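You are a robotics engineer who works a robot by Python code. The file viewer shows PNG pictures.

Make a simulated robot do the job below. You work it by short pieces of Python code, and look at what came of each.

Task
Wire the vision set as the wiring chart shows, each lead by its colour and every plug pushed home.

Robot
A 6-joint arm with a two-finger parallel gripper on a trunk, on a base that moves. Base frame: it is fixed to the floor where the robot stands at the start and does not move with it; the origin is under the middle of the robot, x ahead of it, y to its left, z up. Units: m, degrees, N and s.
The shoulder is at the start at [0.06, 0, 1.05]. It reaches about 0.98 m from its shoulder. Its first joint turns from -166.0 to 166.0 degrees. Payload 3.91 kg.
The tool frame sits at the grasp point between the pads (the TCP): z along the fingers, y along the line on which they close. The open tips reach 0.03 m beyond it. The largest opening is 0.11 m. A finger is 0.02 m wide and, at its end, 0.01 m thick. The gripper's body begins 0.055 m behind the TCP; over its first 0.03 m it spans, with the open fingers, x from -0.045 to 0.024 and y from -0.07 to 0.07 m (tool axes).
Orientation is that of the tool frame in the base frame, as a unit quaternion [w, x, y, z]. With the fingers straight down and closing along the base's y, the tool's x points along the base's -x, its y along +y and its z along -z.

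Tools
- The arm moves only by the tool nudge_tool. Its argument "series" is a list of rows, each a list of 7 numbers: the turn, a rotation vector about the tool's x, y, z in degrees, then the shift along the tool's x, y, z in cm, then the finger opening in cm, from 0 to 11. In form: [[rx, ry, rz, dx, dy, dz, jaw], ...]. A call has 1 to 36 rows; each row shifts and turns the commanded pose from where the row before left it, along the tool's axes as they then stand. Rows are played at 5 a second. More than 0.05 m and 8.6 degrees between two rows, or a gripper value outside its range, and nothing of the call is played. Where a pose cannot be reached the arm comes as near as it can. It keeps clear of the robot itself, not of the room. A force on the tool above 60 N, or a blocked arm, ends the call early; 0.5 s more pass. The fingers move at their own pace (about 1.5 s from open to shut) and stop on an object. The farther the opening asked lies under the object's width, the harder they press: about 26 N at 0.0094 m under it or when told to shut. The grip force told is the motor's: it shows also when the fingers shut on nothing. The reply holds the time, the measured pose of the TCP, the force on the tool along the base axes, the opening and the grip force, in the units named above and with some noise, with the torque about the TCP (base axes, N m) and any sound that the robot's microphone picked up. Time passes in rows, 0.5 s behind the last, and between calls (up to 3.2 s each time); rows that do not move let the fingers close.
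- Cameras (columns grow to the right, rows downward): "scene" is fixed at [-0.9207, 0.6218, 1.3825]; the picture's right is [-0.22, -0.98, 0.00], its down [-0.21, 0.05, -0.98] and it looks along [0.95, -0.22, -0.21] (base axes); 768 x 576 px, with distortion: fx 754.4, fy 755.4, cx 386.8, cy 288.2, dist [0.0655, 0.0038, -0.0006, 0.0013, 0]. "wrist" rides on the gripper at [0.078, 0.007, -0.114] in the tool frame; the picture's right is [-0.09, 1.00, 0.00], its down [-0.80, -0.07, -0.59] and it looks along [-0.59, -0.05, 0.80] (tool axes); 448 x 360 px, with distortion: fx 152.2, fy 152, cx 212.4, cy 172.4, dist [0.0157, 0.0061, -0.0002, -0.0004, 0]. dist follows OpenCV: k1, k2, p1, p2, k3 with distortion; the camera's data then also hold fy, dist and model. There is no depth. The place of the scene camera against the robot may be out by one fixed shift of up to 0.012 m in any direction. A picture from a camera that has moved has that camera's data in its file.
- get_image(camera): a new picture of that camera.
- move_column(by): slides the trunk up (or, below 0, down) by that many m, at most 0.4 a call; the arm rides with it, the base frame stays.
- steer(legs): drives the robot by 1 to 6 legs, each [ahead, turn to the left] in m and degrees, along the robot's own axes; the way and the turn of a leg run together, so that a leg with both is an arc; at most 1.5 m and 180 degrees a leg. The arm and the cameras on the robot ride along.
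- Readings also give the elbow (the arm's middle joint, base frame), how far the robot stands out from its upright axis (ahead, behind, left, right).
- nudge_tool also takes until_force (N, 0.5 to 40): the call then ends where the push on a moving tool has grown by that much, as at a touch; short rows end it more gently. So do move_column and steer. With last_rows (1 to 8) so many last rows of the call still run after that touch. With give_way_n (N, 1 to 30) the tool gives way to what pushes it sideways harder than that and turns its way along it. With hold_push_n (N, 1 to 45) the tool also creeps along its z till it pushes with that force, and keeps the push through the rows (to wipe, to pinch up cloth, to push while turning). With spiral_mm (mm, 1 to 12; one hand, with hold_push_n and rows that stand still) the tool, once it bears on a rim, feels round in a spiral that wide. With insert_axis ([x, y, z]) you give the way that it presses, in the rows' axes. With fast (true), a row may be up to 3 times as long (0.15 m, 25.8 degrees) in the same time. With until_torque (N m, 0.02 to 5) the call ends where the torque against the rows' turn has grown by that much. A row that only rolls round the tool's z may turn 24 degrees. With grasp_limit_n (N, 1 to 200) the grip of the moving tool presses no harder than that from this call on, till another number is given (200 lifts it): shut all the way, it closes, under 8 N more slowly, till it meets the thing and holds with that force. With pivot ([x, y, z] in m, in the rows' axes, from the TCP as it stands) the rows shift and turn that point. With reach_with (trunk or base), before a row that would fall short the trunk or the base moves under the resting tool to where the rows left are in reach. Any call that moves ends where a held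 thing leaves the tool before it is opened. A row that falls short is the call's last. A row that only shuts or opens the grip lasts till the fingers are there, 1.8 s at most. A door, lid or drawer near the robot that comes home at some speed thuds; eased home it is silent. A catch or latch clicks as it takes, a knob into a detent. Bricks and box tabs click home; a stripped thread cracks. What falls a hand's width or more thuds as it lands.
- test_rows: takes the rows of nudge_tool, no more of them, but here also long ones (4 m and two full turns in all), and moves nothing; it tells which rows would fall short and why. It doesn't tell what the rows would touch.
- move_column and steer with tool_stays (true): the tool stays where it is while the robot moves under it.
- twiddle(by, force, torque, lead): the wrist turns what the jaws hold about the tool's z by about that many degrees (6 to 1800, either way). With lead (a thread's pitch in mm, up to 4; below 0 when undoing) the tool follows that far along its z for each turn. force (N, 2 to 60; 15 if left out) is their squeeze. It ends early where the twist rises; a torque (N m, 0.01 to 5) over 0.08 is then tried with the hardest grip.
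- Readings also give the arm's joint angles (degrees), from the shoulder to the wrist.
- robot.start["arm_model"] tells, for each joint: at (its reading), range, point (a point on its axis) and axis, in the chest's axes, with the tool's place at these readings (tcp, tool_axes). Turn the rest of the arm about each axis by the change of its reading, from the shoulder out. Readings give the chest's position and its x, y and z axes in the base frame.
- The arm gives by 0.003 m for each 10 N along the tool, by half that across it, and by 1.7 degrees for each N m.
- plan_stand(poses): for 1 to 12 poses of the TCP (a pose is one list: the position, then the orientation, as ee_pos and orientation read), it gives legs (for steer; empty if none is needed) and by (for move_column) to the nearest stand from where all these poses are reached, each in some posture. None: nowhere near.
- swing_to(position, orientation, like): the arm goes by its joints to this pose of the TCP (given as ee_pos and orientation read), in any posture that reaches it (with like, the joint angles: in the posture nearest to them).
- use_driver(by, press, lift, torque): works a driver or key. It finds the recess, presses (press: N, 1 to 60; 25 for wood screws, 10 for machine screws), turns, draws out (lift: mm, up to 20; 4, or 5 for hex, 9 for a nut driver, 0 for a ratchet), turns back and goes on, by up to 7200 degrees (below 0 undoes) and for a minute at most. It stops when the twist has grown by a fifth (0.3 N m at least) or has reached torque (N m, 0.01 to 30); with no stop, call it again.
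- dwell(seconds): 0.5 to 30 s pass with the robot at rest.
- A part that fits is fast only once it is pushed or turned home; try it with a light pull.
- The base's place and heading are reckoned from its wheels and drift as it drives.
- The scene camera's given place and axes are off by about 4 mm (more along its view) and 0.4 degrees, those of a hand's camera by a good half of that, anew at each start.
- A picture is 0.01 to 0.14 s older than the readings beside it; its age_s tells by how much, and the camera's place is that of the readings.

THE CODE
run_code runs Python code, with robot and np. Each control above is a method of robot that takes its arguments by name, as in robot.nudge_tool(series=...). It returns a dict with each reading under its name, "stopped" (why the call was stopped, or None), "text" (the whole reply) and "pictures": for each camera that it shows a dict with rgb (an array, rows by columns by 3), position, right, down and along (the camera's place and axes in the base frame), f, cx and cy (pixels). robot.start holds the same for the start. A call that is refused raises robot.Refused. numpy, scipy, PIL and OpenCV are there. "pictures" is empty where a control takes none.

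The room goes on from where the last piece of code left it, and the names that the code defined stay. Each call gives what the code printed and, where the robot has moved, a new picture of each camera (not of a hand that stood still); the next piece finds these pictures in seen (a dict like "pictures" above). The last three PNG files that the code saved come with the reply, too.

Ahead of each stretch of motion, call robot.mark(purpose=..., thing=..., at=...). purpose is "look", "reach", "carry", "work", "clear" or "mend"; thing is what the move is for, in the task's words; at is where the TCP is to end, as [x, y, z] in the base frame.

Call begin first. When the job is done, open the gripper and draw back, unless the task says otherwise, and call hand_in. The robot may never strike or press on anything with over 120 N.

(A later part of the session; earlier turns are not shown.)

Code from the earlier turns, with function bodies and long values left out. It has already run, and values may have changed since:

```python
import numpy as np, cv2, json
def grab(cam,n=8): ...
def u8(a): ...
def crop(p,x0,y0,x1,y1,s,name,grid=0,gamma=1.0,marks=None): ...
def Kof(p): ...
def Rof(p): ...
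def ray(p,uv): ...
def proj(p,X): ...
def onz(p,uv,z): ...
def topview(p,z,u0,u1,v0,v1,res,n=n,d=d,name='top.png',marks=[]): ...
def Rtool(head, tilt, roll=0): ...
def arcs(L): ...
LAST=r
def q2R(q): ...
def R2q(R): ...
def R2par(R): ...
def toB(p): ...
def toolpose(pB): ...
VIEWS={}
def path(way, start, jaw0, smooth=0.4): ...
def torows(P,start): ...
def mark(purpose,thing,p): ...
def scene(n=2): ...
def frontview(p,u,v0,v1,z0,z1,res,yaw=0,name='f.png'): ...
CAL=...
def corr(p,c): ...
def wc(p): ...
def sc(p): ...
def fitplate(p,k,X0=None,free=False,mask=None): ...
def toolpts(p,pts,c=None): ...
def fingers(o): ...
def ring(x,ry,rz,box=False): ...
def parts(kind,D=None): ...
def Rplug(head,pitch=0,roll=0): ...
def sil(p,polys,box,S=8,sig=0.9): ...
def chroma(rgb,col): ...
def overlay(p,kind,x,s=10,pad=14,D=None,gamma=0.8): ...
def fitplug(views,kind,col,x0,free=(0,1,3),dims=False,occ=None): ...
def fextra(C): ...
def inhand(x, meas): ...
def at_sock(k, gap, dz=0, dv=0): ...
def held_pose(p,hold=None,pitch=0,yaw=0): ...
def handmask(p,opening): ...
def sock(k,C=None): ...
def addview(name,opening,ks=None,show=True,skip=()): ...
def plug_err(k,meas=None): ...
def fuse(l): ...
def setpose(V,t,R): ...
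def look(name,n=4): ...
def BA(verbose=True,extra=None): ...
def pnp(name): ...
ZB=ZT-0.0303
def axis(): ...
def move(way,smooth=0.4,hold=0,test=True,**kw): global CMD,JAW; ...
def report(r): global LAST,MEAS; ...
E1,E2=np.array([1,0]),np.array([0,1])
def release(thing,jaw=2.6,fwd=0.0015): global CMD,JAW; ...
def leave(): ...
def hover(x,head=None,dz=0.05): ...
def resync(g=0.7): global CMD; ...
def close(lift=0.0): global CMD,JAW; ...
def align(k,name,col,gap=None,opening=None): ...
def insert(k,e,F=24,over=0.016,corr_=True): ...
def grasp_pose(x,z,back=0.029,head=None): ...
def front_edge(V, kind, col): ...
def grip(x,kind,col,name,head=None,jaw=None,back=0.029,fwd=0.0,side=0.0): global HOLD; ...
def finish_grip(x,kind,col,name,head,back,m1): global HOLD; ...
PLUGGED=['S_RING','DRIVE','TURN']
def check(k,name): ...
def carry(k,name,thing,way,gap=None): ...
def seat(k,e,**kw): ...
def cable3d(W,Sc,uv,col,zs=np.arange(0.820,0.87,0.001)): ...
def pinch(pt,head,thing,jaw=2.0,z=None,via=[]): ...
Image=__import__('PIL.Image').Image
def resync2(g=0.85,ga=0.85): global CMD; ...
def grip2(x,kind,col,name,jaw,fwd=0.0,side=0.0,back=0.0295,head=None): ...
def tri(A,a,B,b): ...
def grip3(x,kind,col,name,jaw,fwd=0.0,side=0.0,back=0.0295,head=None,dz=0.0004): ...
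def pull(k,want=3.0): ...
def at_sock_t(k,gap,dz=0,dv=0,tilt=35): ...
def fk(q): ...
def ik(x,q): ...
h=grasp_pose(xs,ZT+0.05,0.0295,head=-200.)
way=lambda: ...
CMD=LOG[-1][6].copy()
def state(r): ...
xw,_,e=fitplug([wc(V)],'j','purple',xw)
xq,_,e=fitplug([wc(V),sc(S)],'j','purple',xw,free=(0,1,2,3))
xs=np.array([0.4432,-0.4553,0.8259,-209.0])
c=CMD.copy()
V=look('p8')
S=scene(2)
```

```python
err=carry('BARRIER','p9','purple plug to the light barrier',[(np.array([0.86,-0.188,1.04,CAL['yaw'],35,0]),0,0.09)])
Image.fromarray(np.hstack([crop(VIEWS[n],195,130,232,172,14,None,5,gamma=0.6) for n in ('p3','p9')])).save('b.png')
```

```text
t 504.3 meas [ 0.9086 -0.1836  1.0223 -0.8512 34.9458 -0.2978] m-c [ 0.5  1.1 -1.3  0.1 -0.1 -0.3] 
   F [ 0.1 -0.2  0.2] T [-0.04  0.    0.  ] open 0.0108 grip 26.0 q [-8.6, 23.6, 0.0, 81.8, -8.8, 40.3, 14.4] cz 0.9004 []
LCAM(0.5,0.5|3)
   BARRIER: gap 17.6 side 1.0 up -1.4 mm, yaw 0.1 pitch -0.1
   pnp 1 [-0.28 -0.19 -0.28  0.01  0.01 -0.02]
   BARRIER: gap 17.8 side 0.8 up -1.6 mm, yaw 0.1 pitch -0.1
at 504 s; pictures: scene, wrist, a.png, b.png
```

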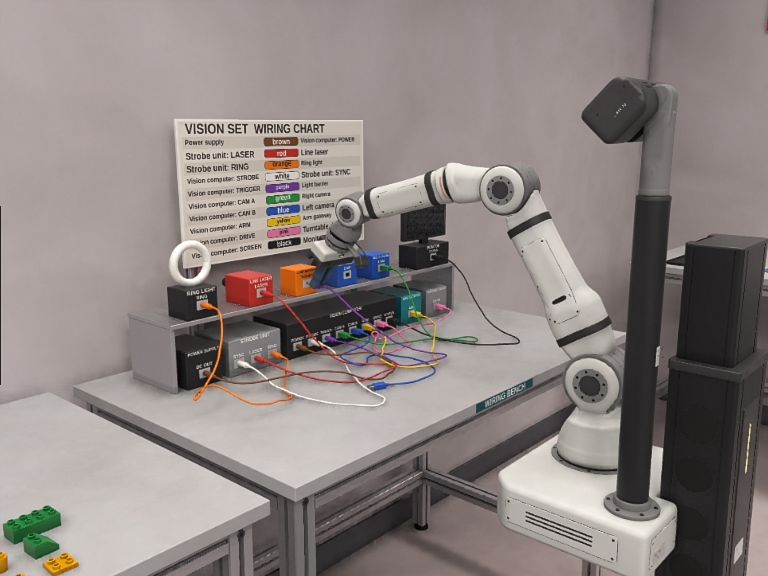

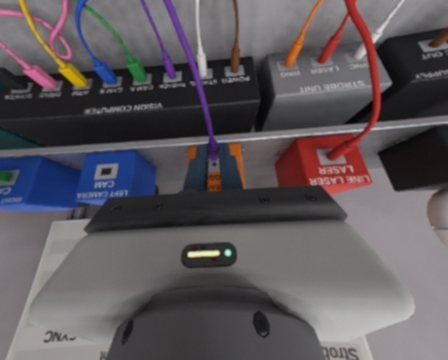

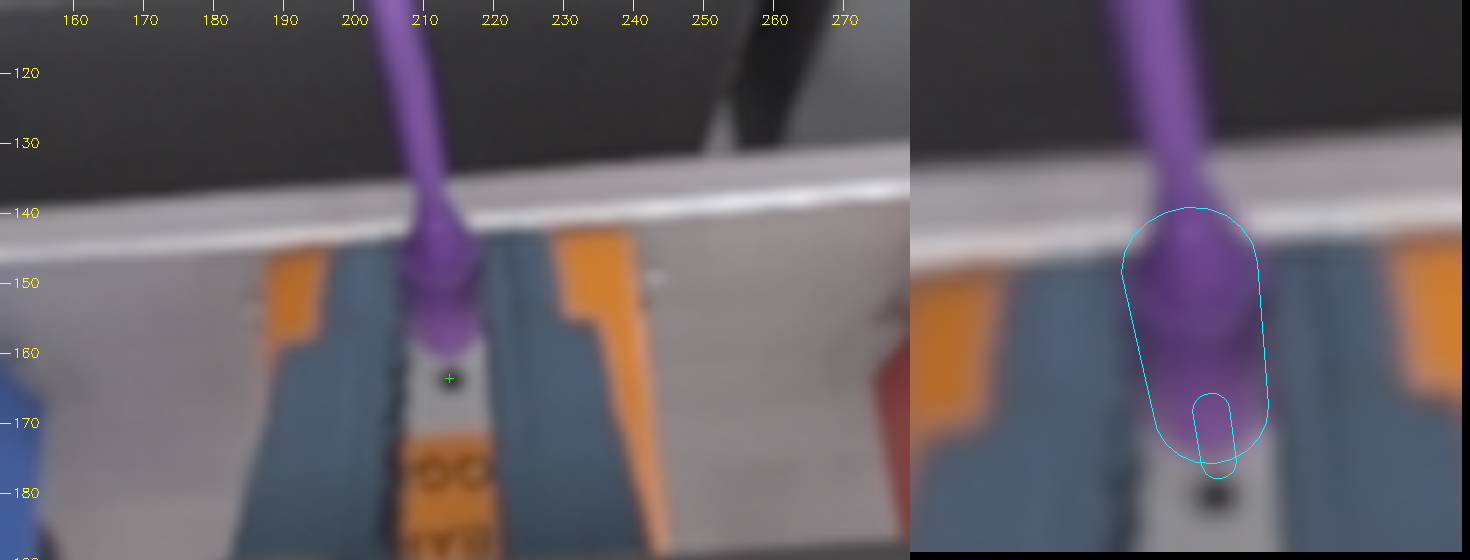

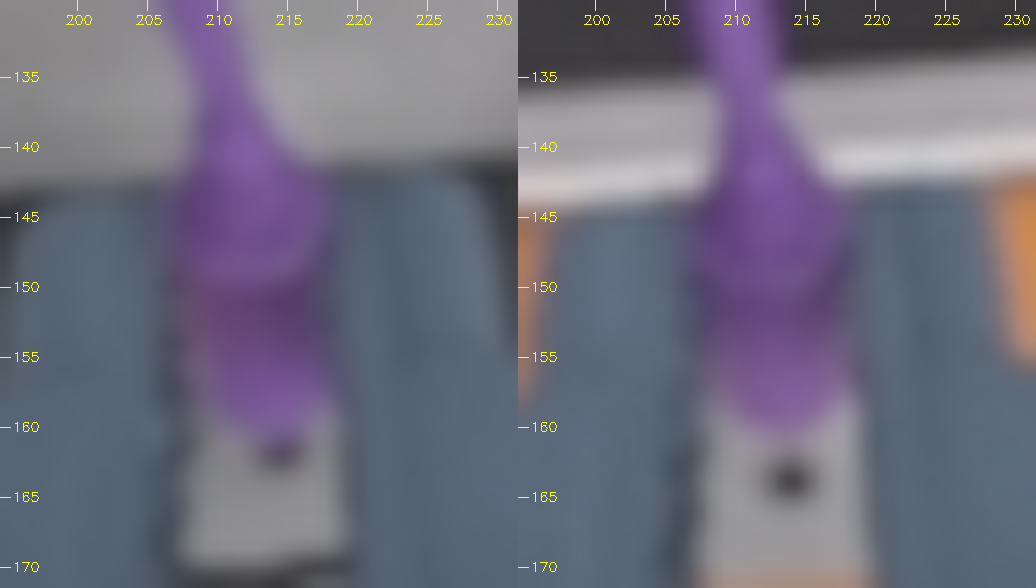

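```python
e2=np.array(err,float).copy(); print(e2); e2[1]=0.2; e2[2]=-2.2
mark('work','purple plug into the light barrier',at_sock('BARRIER',0))
insert('BARRIER',e2)
if LAST.get('heard') and 'snap' in LAST['heard']:
    f=pull('BARRIER',want=4.0); PLUGGED.append('BARRIER')
V=look('p10'); crop(V,150,110,280,195,7,'a.png',10,gamma=0.7)
S=scene(4); crop(S,230,220,550,420,5,'b.png')
topview(S,ZB+0.005,0.42,1.0,-0.88,0.33,0.0007,n=E1,d=E2,name='top.png')
```

```text
[-17.8442   0.8479  -1.6481]
t 508.0 meas [ 0.9266 -0.1849  1.0241 -0.9177 33.9742 -0.3748] m-c [-0.   0.3 -1.7  0.1 -1.  -0.4] 
   F [-7.4  0.2  2. ] T [0.03 0.1  0.01] open 0.0108 grip 26.5 q [-8.2, 26.7, 0.0, 76.4, -7.9, 43.6, 13.2] cz 0.9006 ['heard: snap', 'stopped in row 16: the force on the tool changed by as much as was asked; the commanded pose now lies on the r']
   heard: snap
   BARRIER: gap 0.0 side -0.1 up -0.1 mm, yaw 0.1 pitch -1.0
t 509.1 meas [ 0.9257 -0.1845  1.0244 -1.0089 35.4013 -0.0468] m-c [ 3.9  0.6 -1.4 -0.   0.4 -0. ] 
   F [ 3.  -0.5  1.5] T [-0.01 -0.14 -0.01] open 0.0108 grip 25.8 q [-8.2, 25.9, 0.0, 78.2, -8.2, 41.1, 13.8] cz 0.9018 ['mean force: [2.79, 1.04, 1.82]']
   BARRIER: gap 0.3 side 0.4 up 1.0 mm, yaw -0.0 pitch 0.4
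   PULL 2.9 N
at 509 s; pictures: scene, wrist, a.png, b.png, top.png
```

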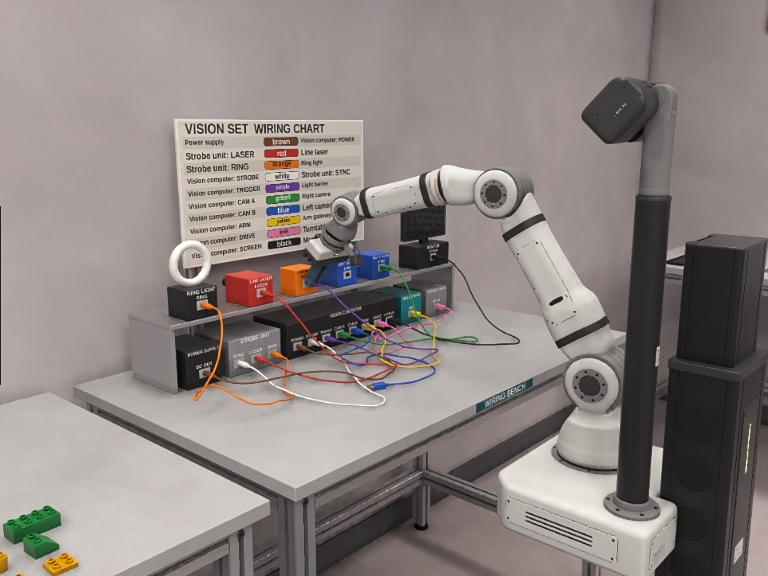

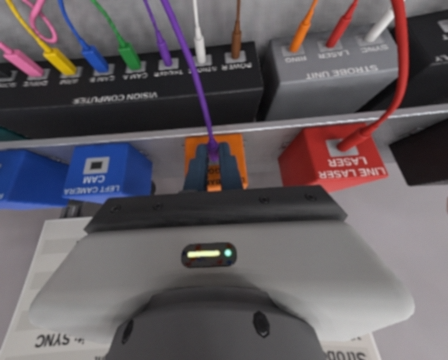

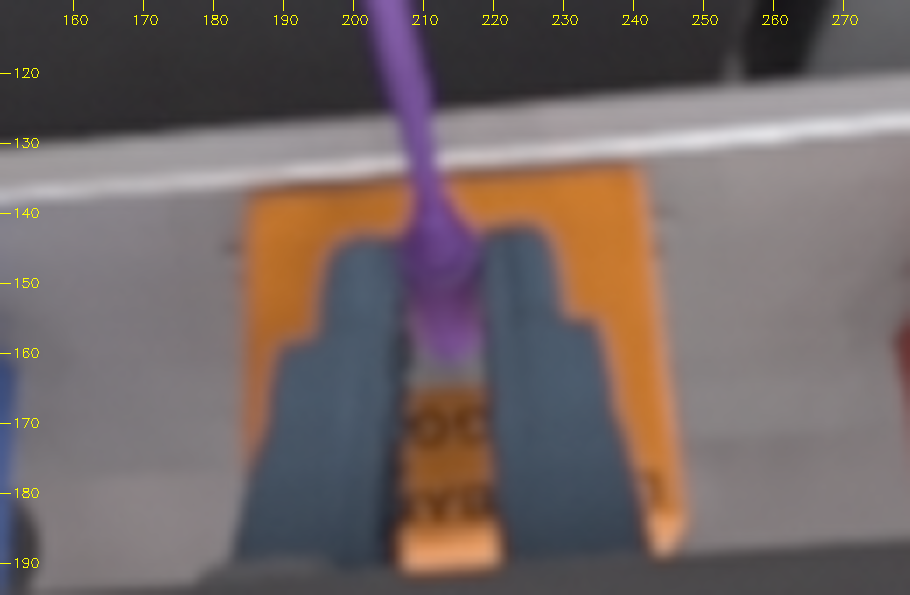

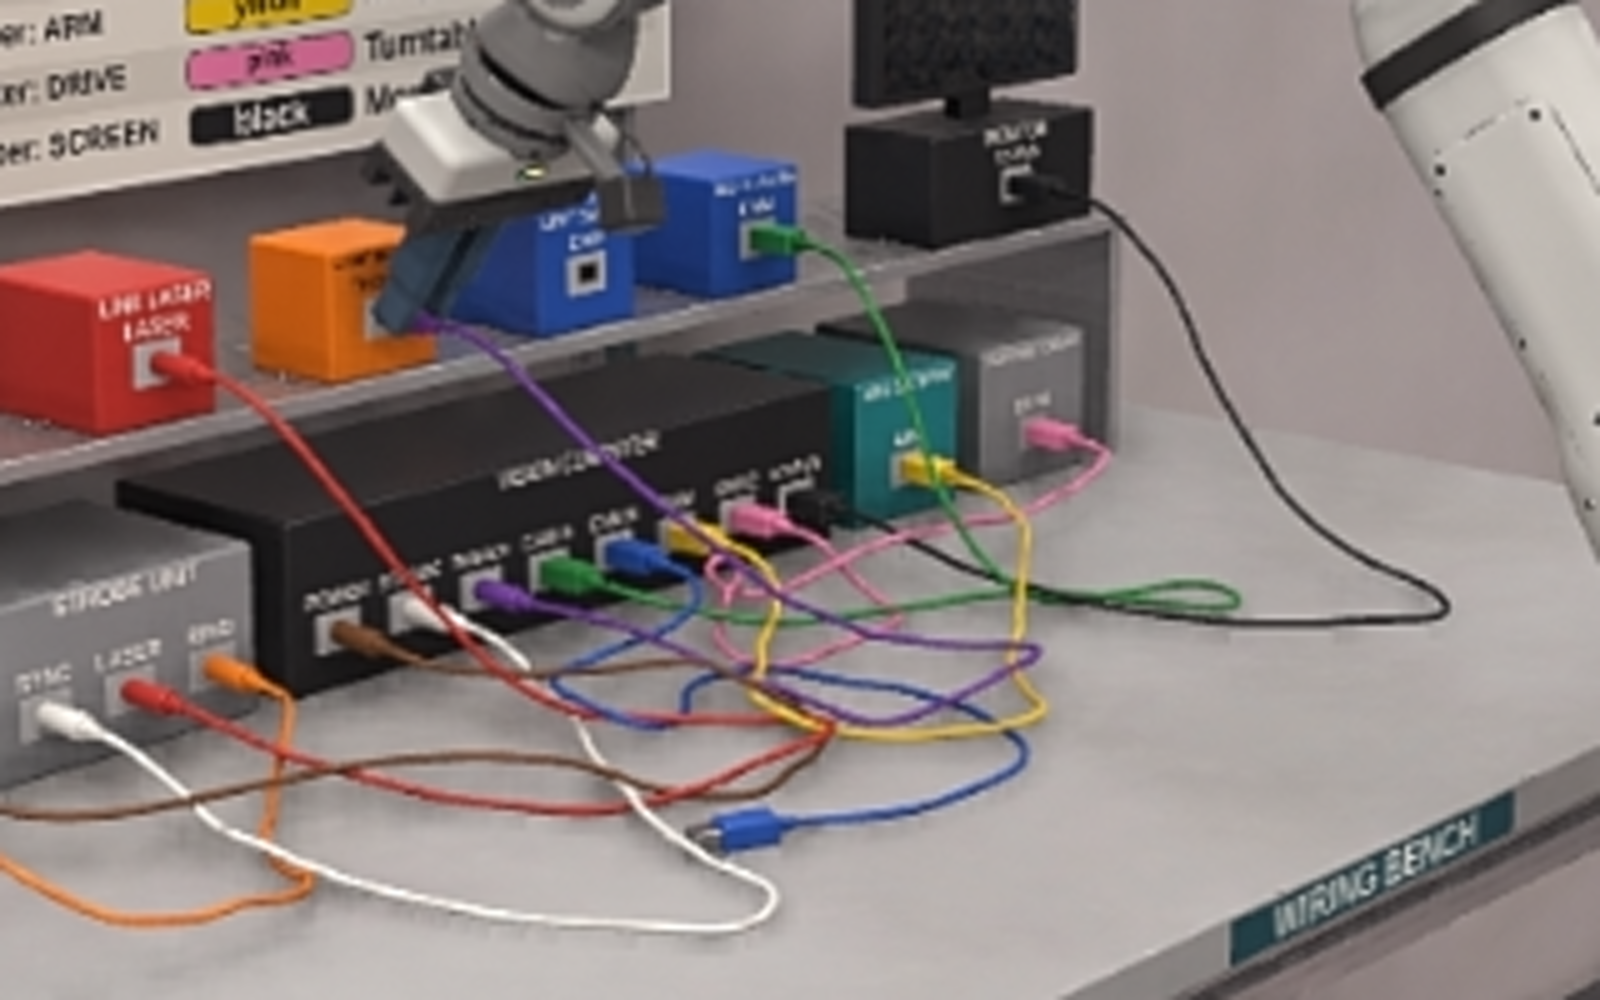

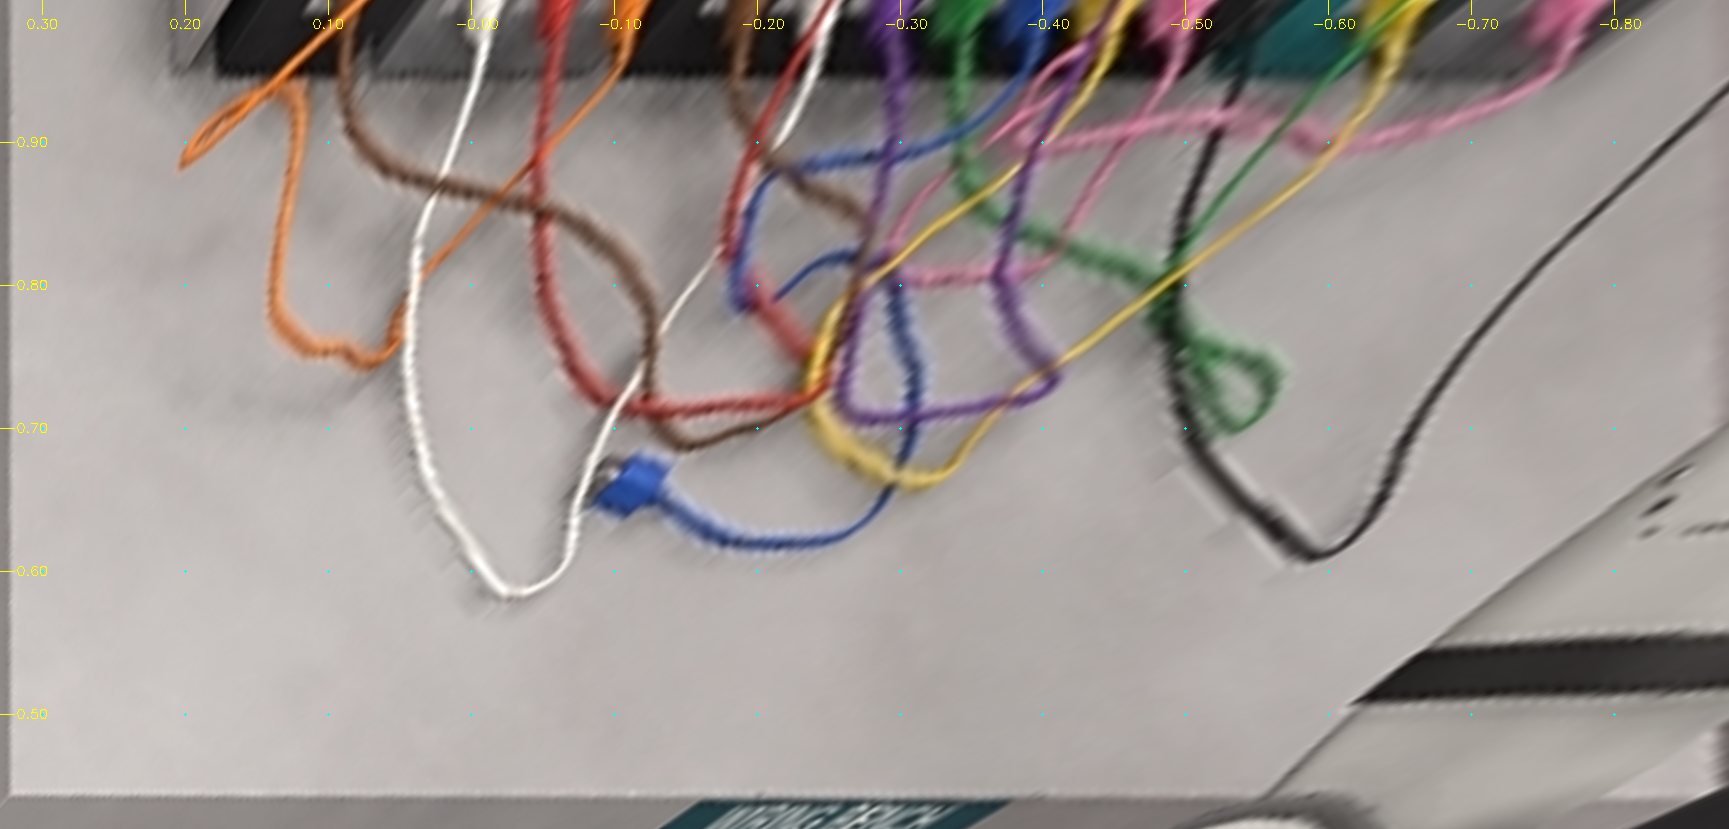

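```python
xb=np.array([0.662,-0.095,0.826,55.])
xb,_,e=fitplug([sc(S)],'r','blue',xb); xb,_,e=fitplug([sc(S)],'r','blue',xb); print(xb,e)
Image.fromarray(overlay(sc(S),'r',xb)).save('a.png')
crop(S,350,368,410,402,20,'b.png')
```

```text
[ 0.6639 -0.0988  0.826  58.8962  0.      0.    ] 0.10491610319243048
at 509 s; pictures: a.png, b.png
```

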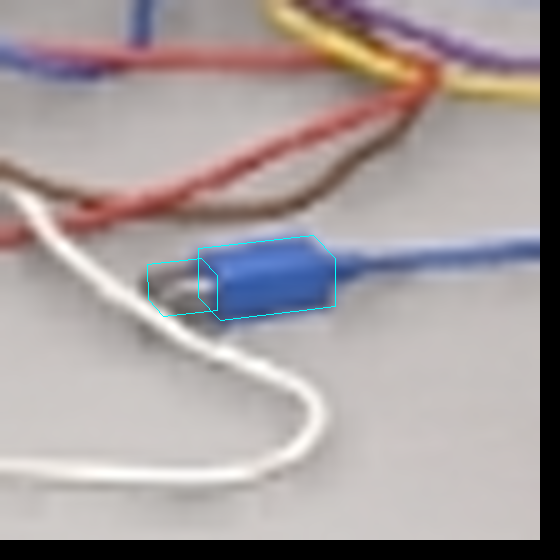

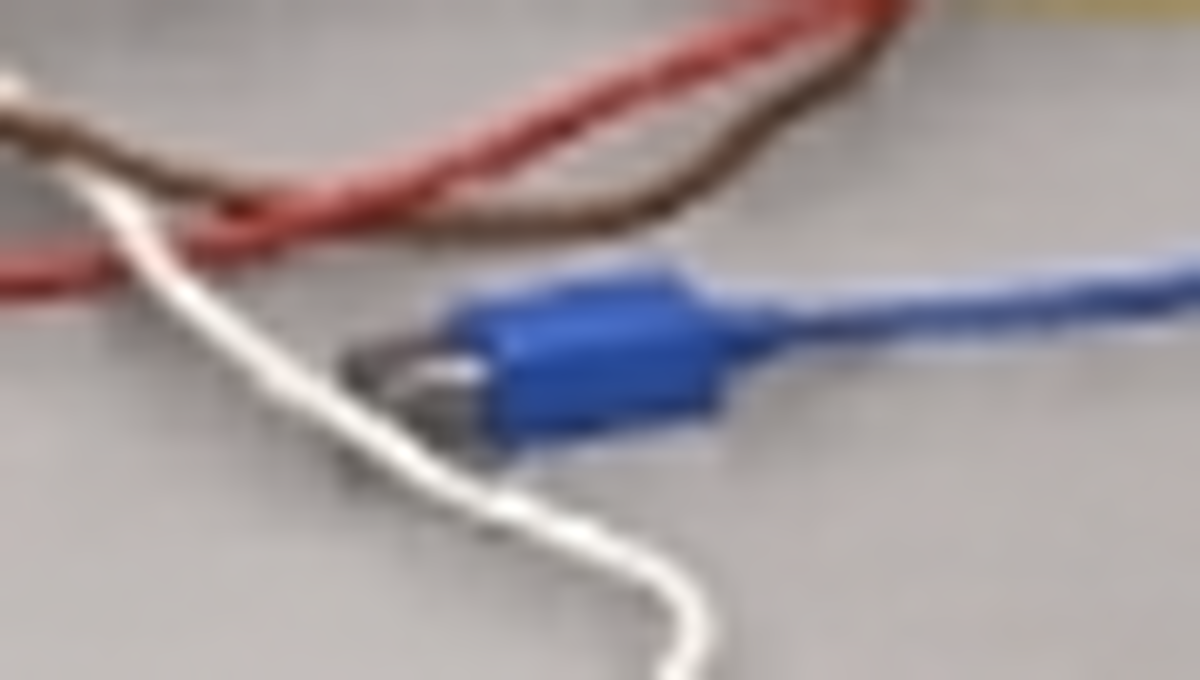

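```python
release('purple plug',2.6,fwd=0.0015); resync2(0.6,0.3)
assert np.linalg.norm(CMD[:3]-[0.925,-0.185,1.025])<0.004
hb=hover(xb); mark('reach','blue plug',hb)
r=move([leave(),(np.array([0.78,-0.165,1.06,15,35,0]),2.8,0.14),(np.array([0.675,-0.135,0.975,47,35,0]),2.8,0.14),(hb,2.8,0.09)])
V=look('b1'); S=scene(4)
xw,_,e=fitplug([wc(V)],'r','blue',xb); xw,_,e=fitplug([wc(V)],'r','blue',xw); print(xw,e)
xq,_,e=fitplug([wc(V),sc(S)],'r','blue',xw,free=(0,1,2,3,4,5)); print(xq,e)
Image.fromarray(np.hstack([overlay(wc(V),'r',xw),overlay(sc(S),'r',xw),crop(V,162,70,262,170,5.6,None)[:560]])).save('a.png')
```

```text
t 509.8 meas [ 0.9259 -0.1844  1.0234 -0.9215 35.0532 -0.4116] m-c [ 2.6  0.7 -2.5  0.1  0.1 -0.4] 
   F [ 0.1  0.2 -0.6] T [ 0.   -0.03  0.01] open 0.0254 grip 0.0 q [-8.3, 26.1, 0.0, 77.9, -8.6, 41.6, 13.9] cz 0.9017 []
t 514.1 meas [ 0.6506 -0.1237  0.9005 58.8168 34.9164 -0.0662] m-c [ 1.7 -0.1 -0.9 -0.1 -0.1 -0.1] 
   F [-0.1 -0.1  0.4] T [-0.01  0.03  0.03] open 0.0278 grip 0.1 q [-6.7, 3.7, 0.0, 130.2, 52.4, 34.6, -93.4] cz 0.9017 []
[ 0.6652 -0.0974  0.826  66.3922  0.      0.    ] 0.06190102407300039
[ 0.6648 -0.0977  0.8269 67.395   4.068  -5.1641] 0.07935223532595376
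at 514 s; pictures: scene, wrist, a.png
```

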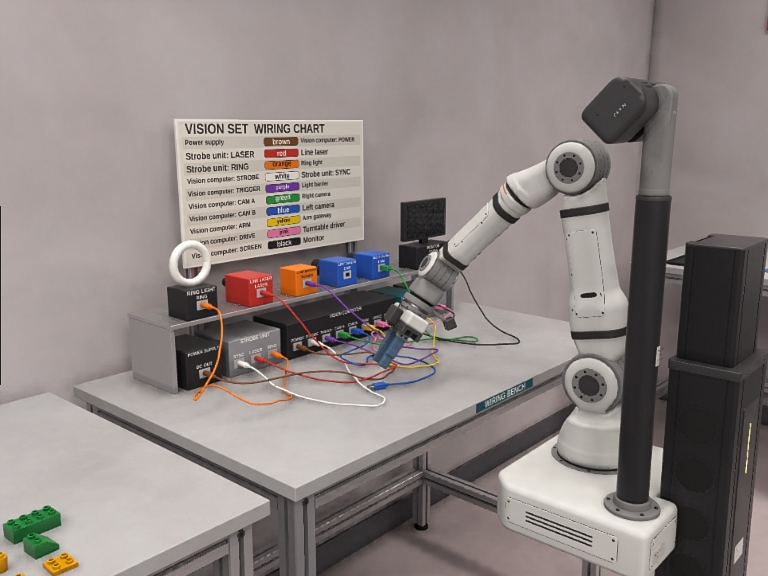

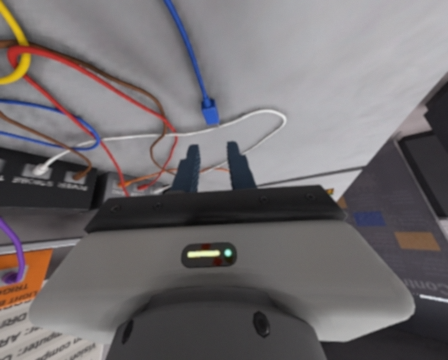

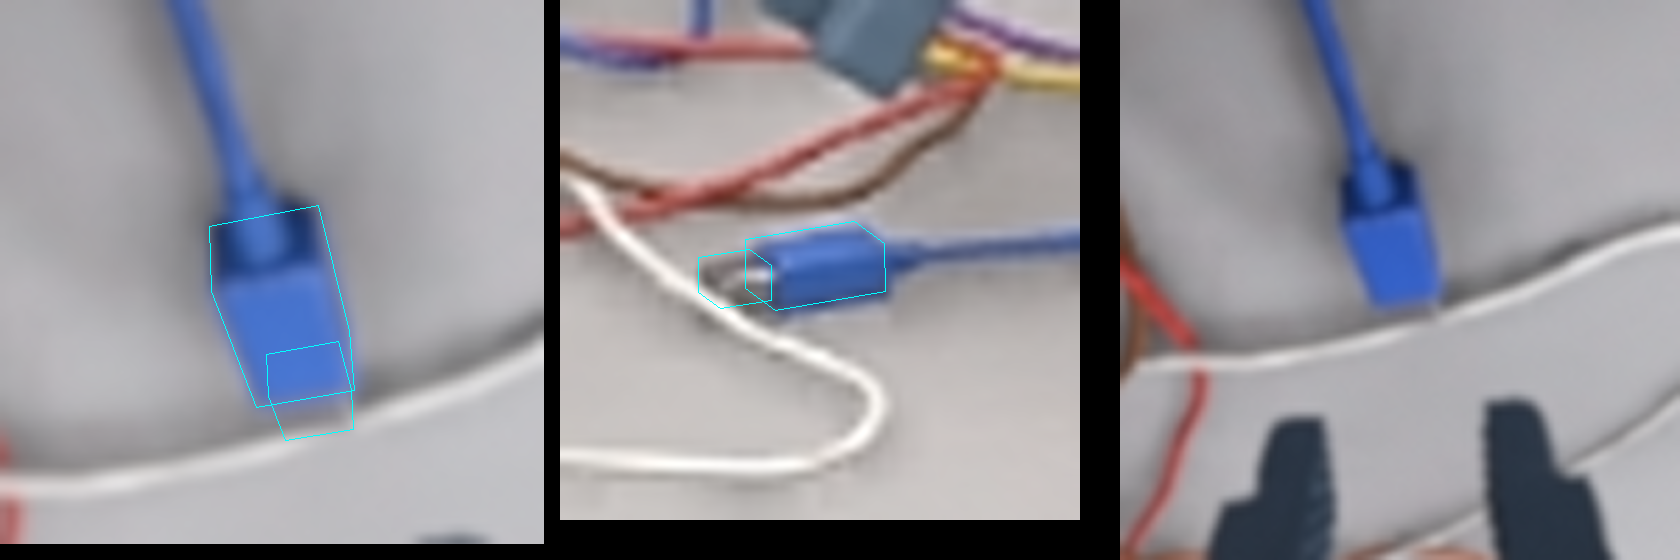

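```python
xb=np.array([0.6652,-0.0972,0.826,66.6])
resync2(0.85,0.8)
grip3(xb,'r','blue','b2',2.8,dz=0.0006)
```

```text
t 515.8 meas [ 0.6519 -0.1232  0.852  66.7043 34.8516 -0.0223] m-c [-1.6  1.   0.7  0.1 -0.1 -0. ] 
   F [0.3 0.4 0.6] T [ 0.04 -0.02 -0.01] open 0.0278 grip 0.1 q [-5.3, 10.9, 0.0, 130.9, 59.8, 35.5, -110.8] cz 0.9017 []
t 516.6 meas [ 0.6522 -0.1233  0.8515 66.6816 34.8413 -0.031 ] m-c [-1.3  0.9  0.2  0.1 -0.2 -0. ] 
   F [ 0.8 -0.2  0.8] T [-0.02 -0.03 -0.02] open 0.0149 grip 26.0 q [-5.3, 11.0, 0.0, 130.9, 59.9, 35.4, -110.9] cz 0.9017 ['mean force: [0.01, -0.02, 0.18]']
HOLD [0.0293 0.0256]
at 517 s; pictures: scene, wrist, a.png
```

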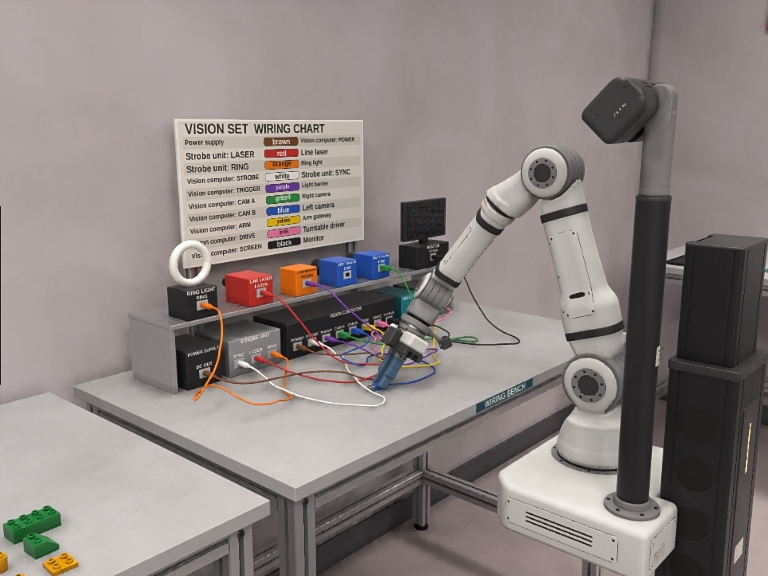

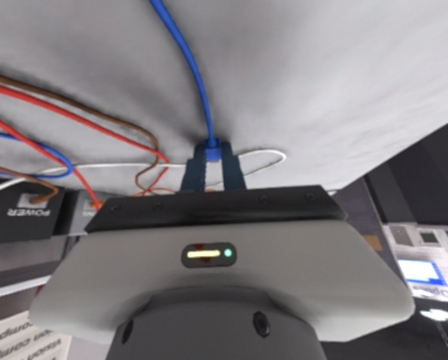

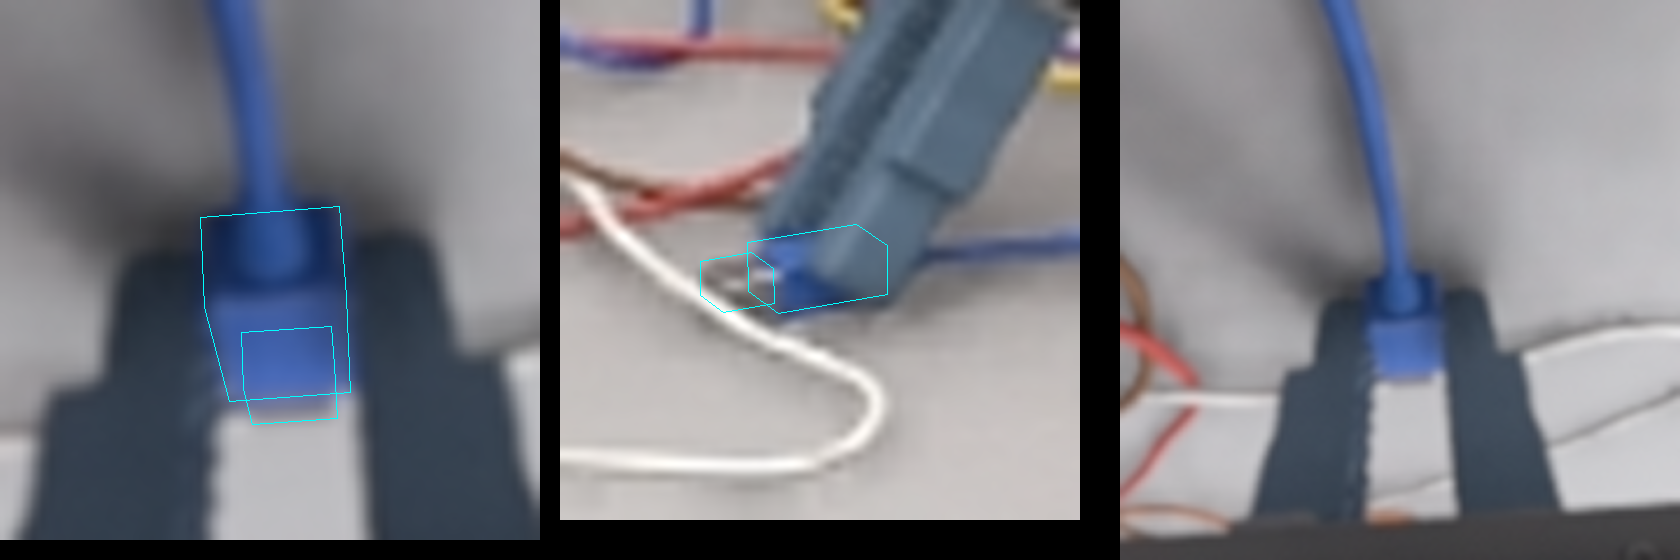

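```python
mark('carry','blue plug to the left camera',at_sock('LCAM',0.02))
c=CMD.copy()
r=move([(c+[-0.003,-0.007,0.02,0,0,0],0,0.05),(np.array([0.65,-0.19,0.96,45,35,0]),0,0.11),(np.array([0.70,-0.28,1.025,18,35,0]),0,0.11),(np.array([0.79,-0.32,1.04,2,35,0]),0,0.09)])
V=look('b3'); S=scene(2); crop(S,230,220,550,420,5,'b.png')
```

```text
t 521.2 meas [ 0.7888 -0.3197  1.0405  2.2372 34.6557 -0.0434] m-c [-1.2  0.3  0.5  0.2 -0.3 -0. ] 
   F [ 0.  -1.  -0.1] T [ 0.02  0.01 -0.04] open 0.0149 grip 26.2 q [7.7, 5.9, 0.0, 103.4, 9.2, 36.8, -15.5] cz 0.9017 []
at 521 s; pictures: scene, wrist, b.png
```

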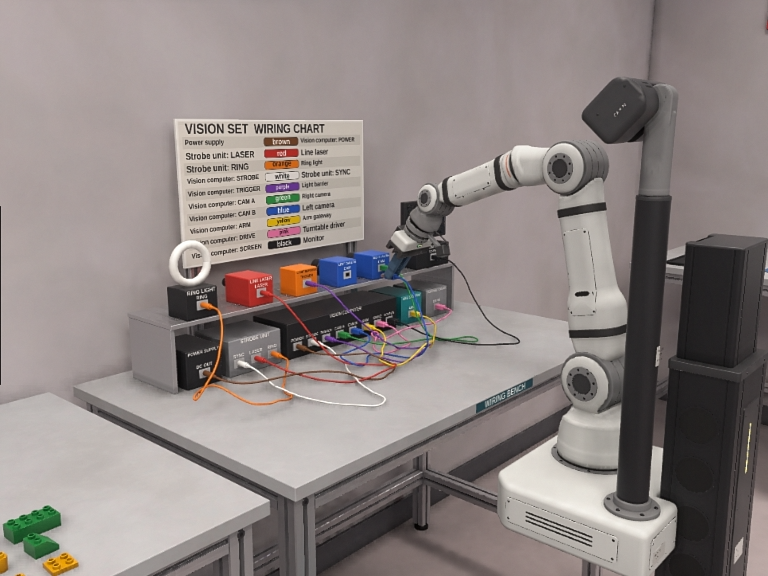

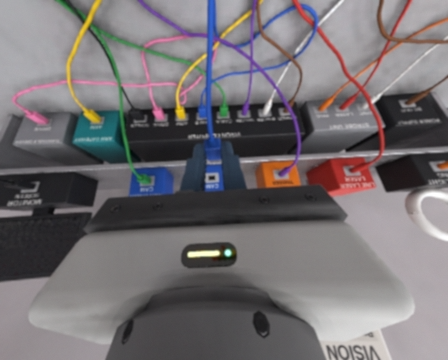

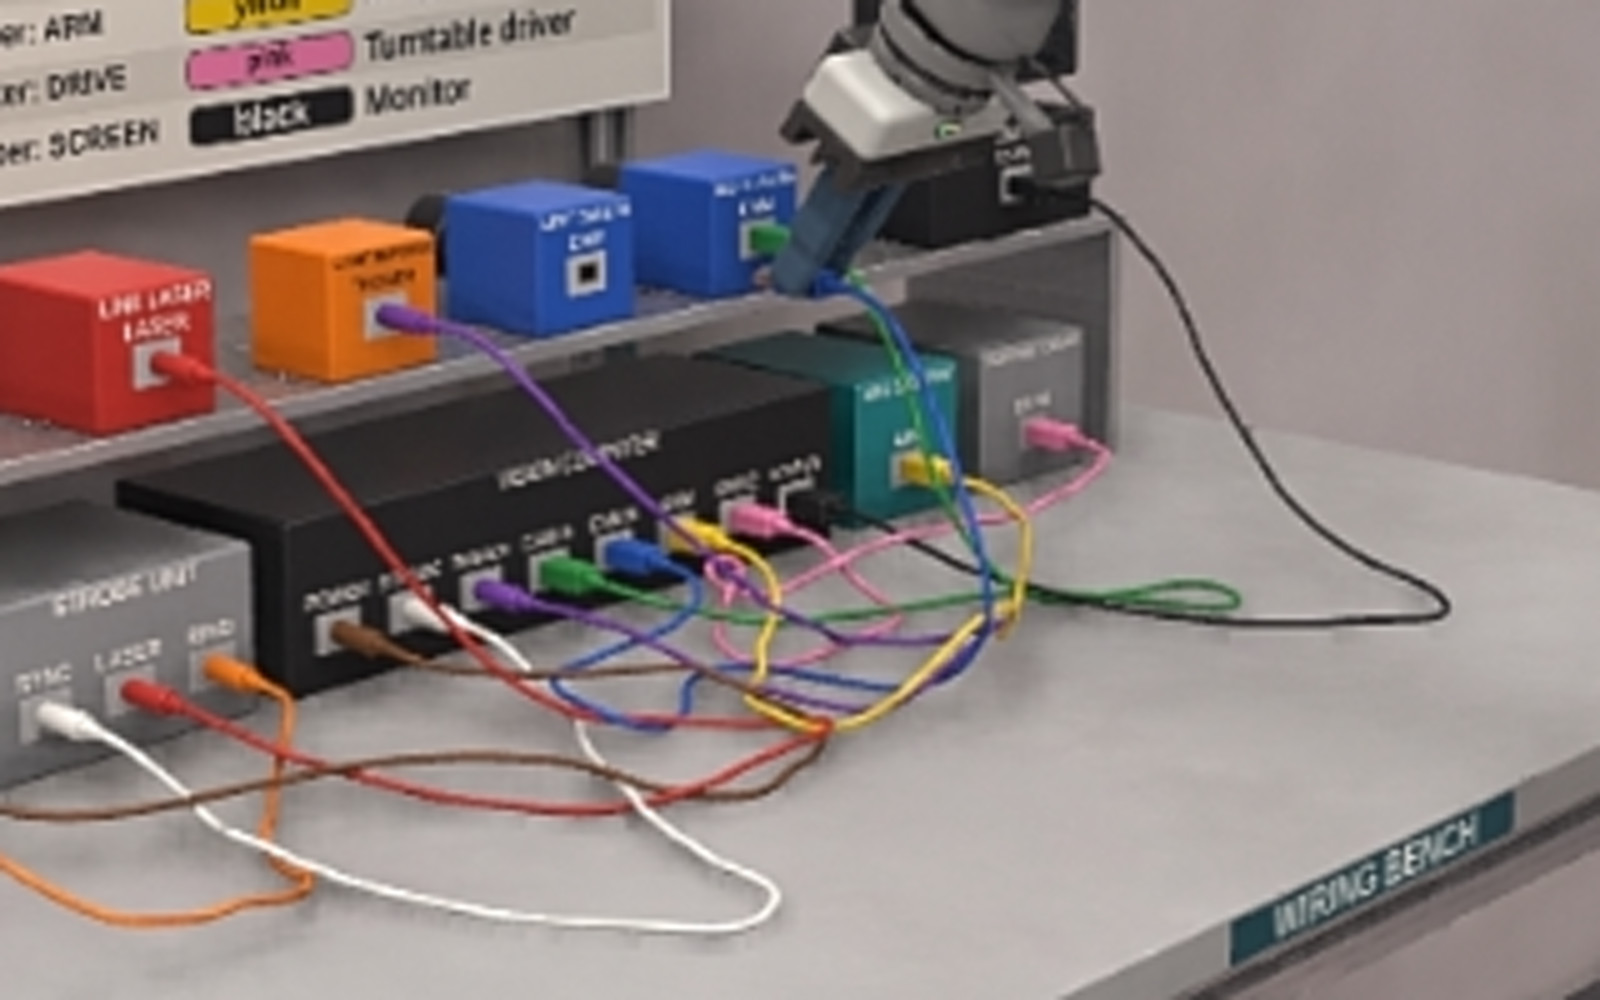

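```python
err=carry('LCAM','b4','blue plug to the left camera',[])
Image.fromarray(np.hstack([crop(VIEWS[n],195,130,232,172,14,None,5,gamma=0.6) for n in ('u3','b4')])).save('b.png')
```

```text
t 523.6 meas [ 0.9071 -0.3224  1.0255 -0.8238 34.8057 -0.0595] m-c [-0.9  1.5  0.6  0.2 -0.2 -0.1] 
   F [-0.1 -0.2 -0.2] T [0.06 0.01 0.  ] open 0.0148 grip 26.2 q [5.8, 22.8, 0.0, 82.6, 4.3, 39.9, -7.3] cz 0.9017 []

   LCAM: gap 18.0 side 1.5 up 0.5 mm, yaw 0.2 pitch -0.2
   LCAM: gap 18.0 side 1.5 up 0.5 mm, yaw 0.2 pitch -0.2
at 524 s; pictures: scene, wrist, a.png, b.png
```

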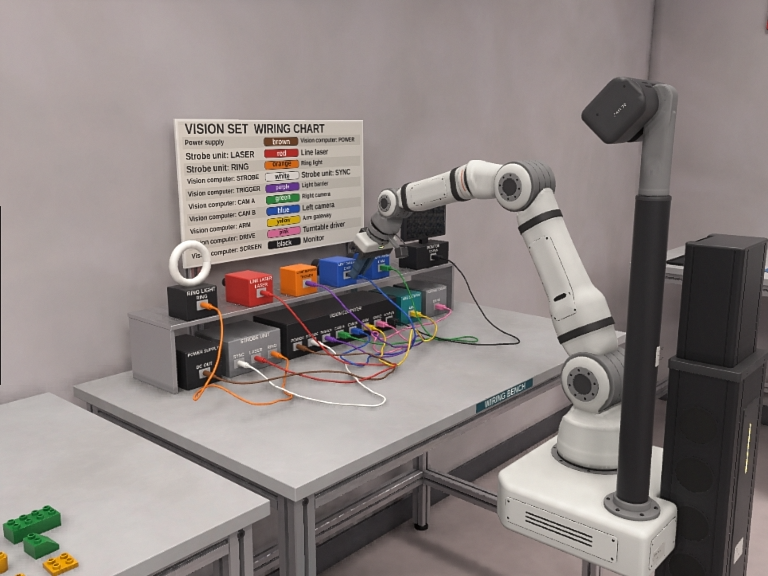

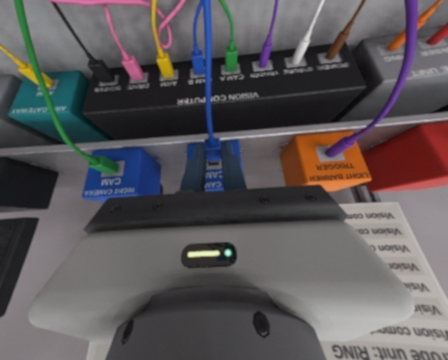

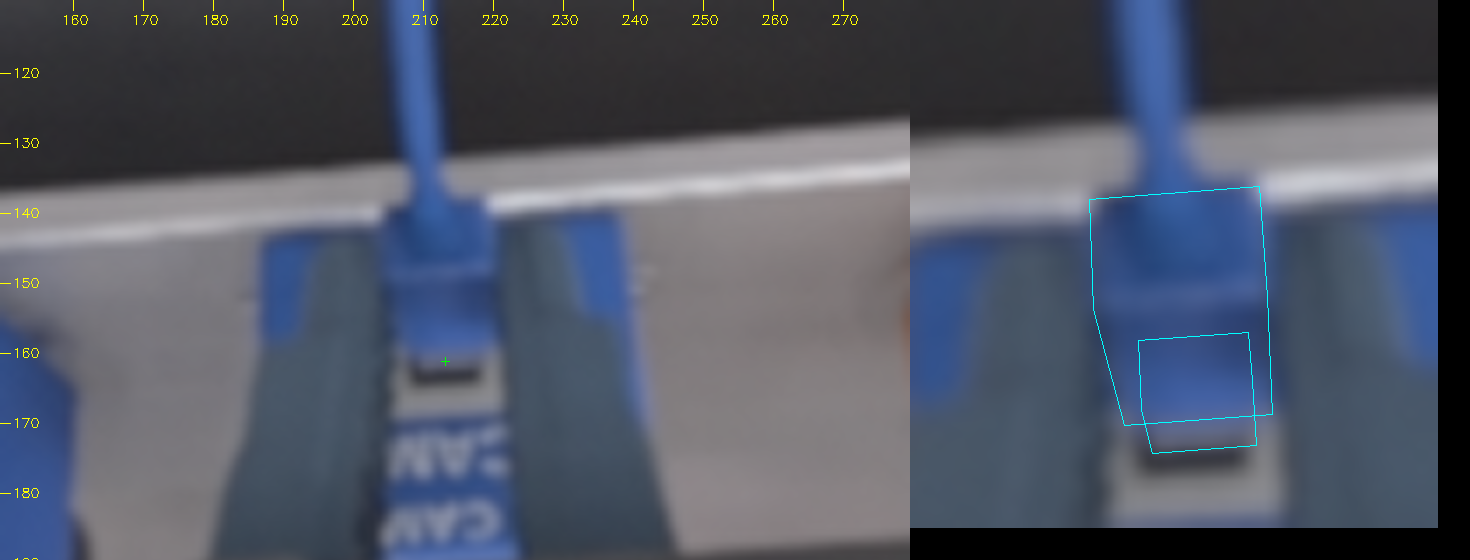

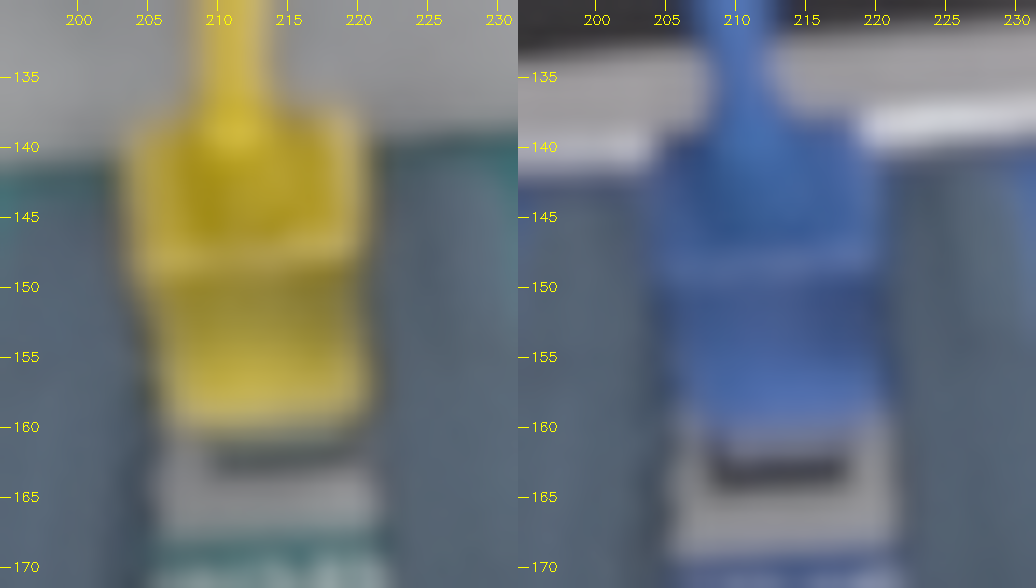

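```python
e2=np.array(err,float).copy(); e2[1]=1.3; e2[2]=0.2
mark('work','blue plug into the left camera',at_sock('LCAM',0))
insert('LCAM',e2)
if LAST.get('heard') and 'snap' in LAST['heard']:
    f=pull('LCAM',want=4.0); PLUGGED.append('LCAM')
V=look('b5'); crop(V,0,0,448,200,4,'a.png',gamma=0.7)
```

```text
t 527.5 meas [ 0.9266 -0.325   1.0241 -0.734  33.8936  0.1006] m-c [ 0.   0.5 -0.6  0.2 -1.1  0.1] 
   F [-7.1  1.9  0.1] T [0.03 0.09 0.  ] open 0.0148 grip 25.8 q [5.9, 26.3, 0.0, 77.0, 4.3, 43.0, -7.3] cz 0.9005 ['heard: snap', 'stopped in row 17: the force on the tool changed by as much as was asked; the commanded pose now lies on the r']
   heard: snap
   LCAM: gap -1.1 side -0.6 up -1.4 mm, yaw 0.2 pitch -1.1
t 528.5 meas [ 0.9261 -0.3253  1.0253 -0.9039 35.2359  0.1856] m-c [4.1 0.1 0.5 0.1 0.2 0.2] 
   F [2.4 2.6 0.4] T [ 0.07 -0.11  0.1 ] open 0.0148 grip 26.6 q [5.9, 25.5, 0.0, 78.6, 4.6, 40.8, -7.4] cz 0.9025 ['mean force: [1.02, 4.02, -0.01]']
   LCAM: gap -1.2 side -1.0 up 0.4 mm, yaw 0.1 pitch 0.2
   PULL 3.2 N
at 529 s; pictures: scene, wrist, a.png
```

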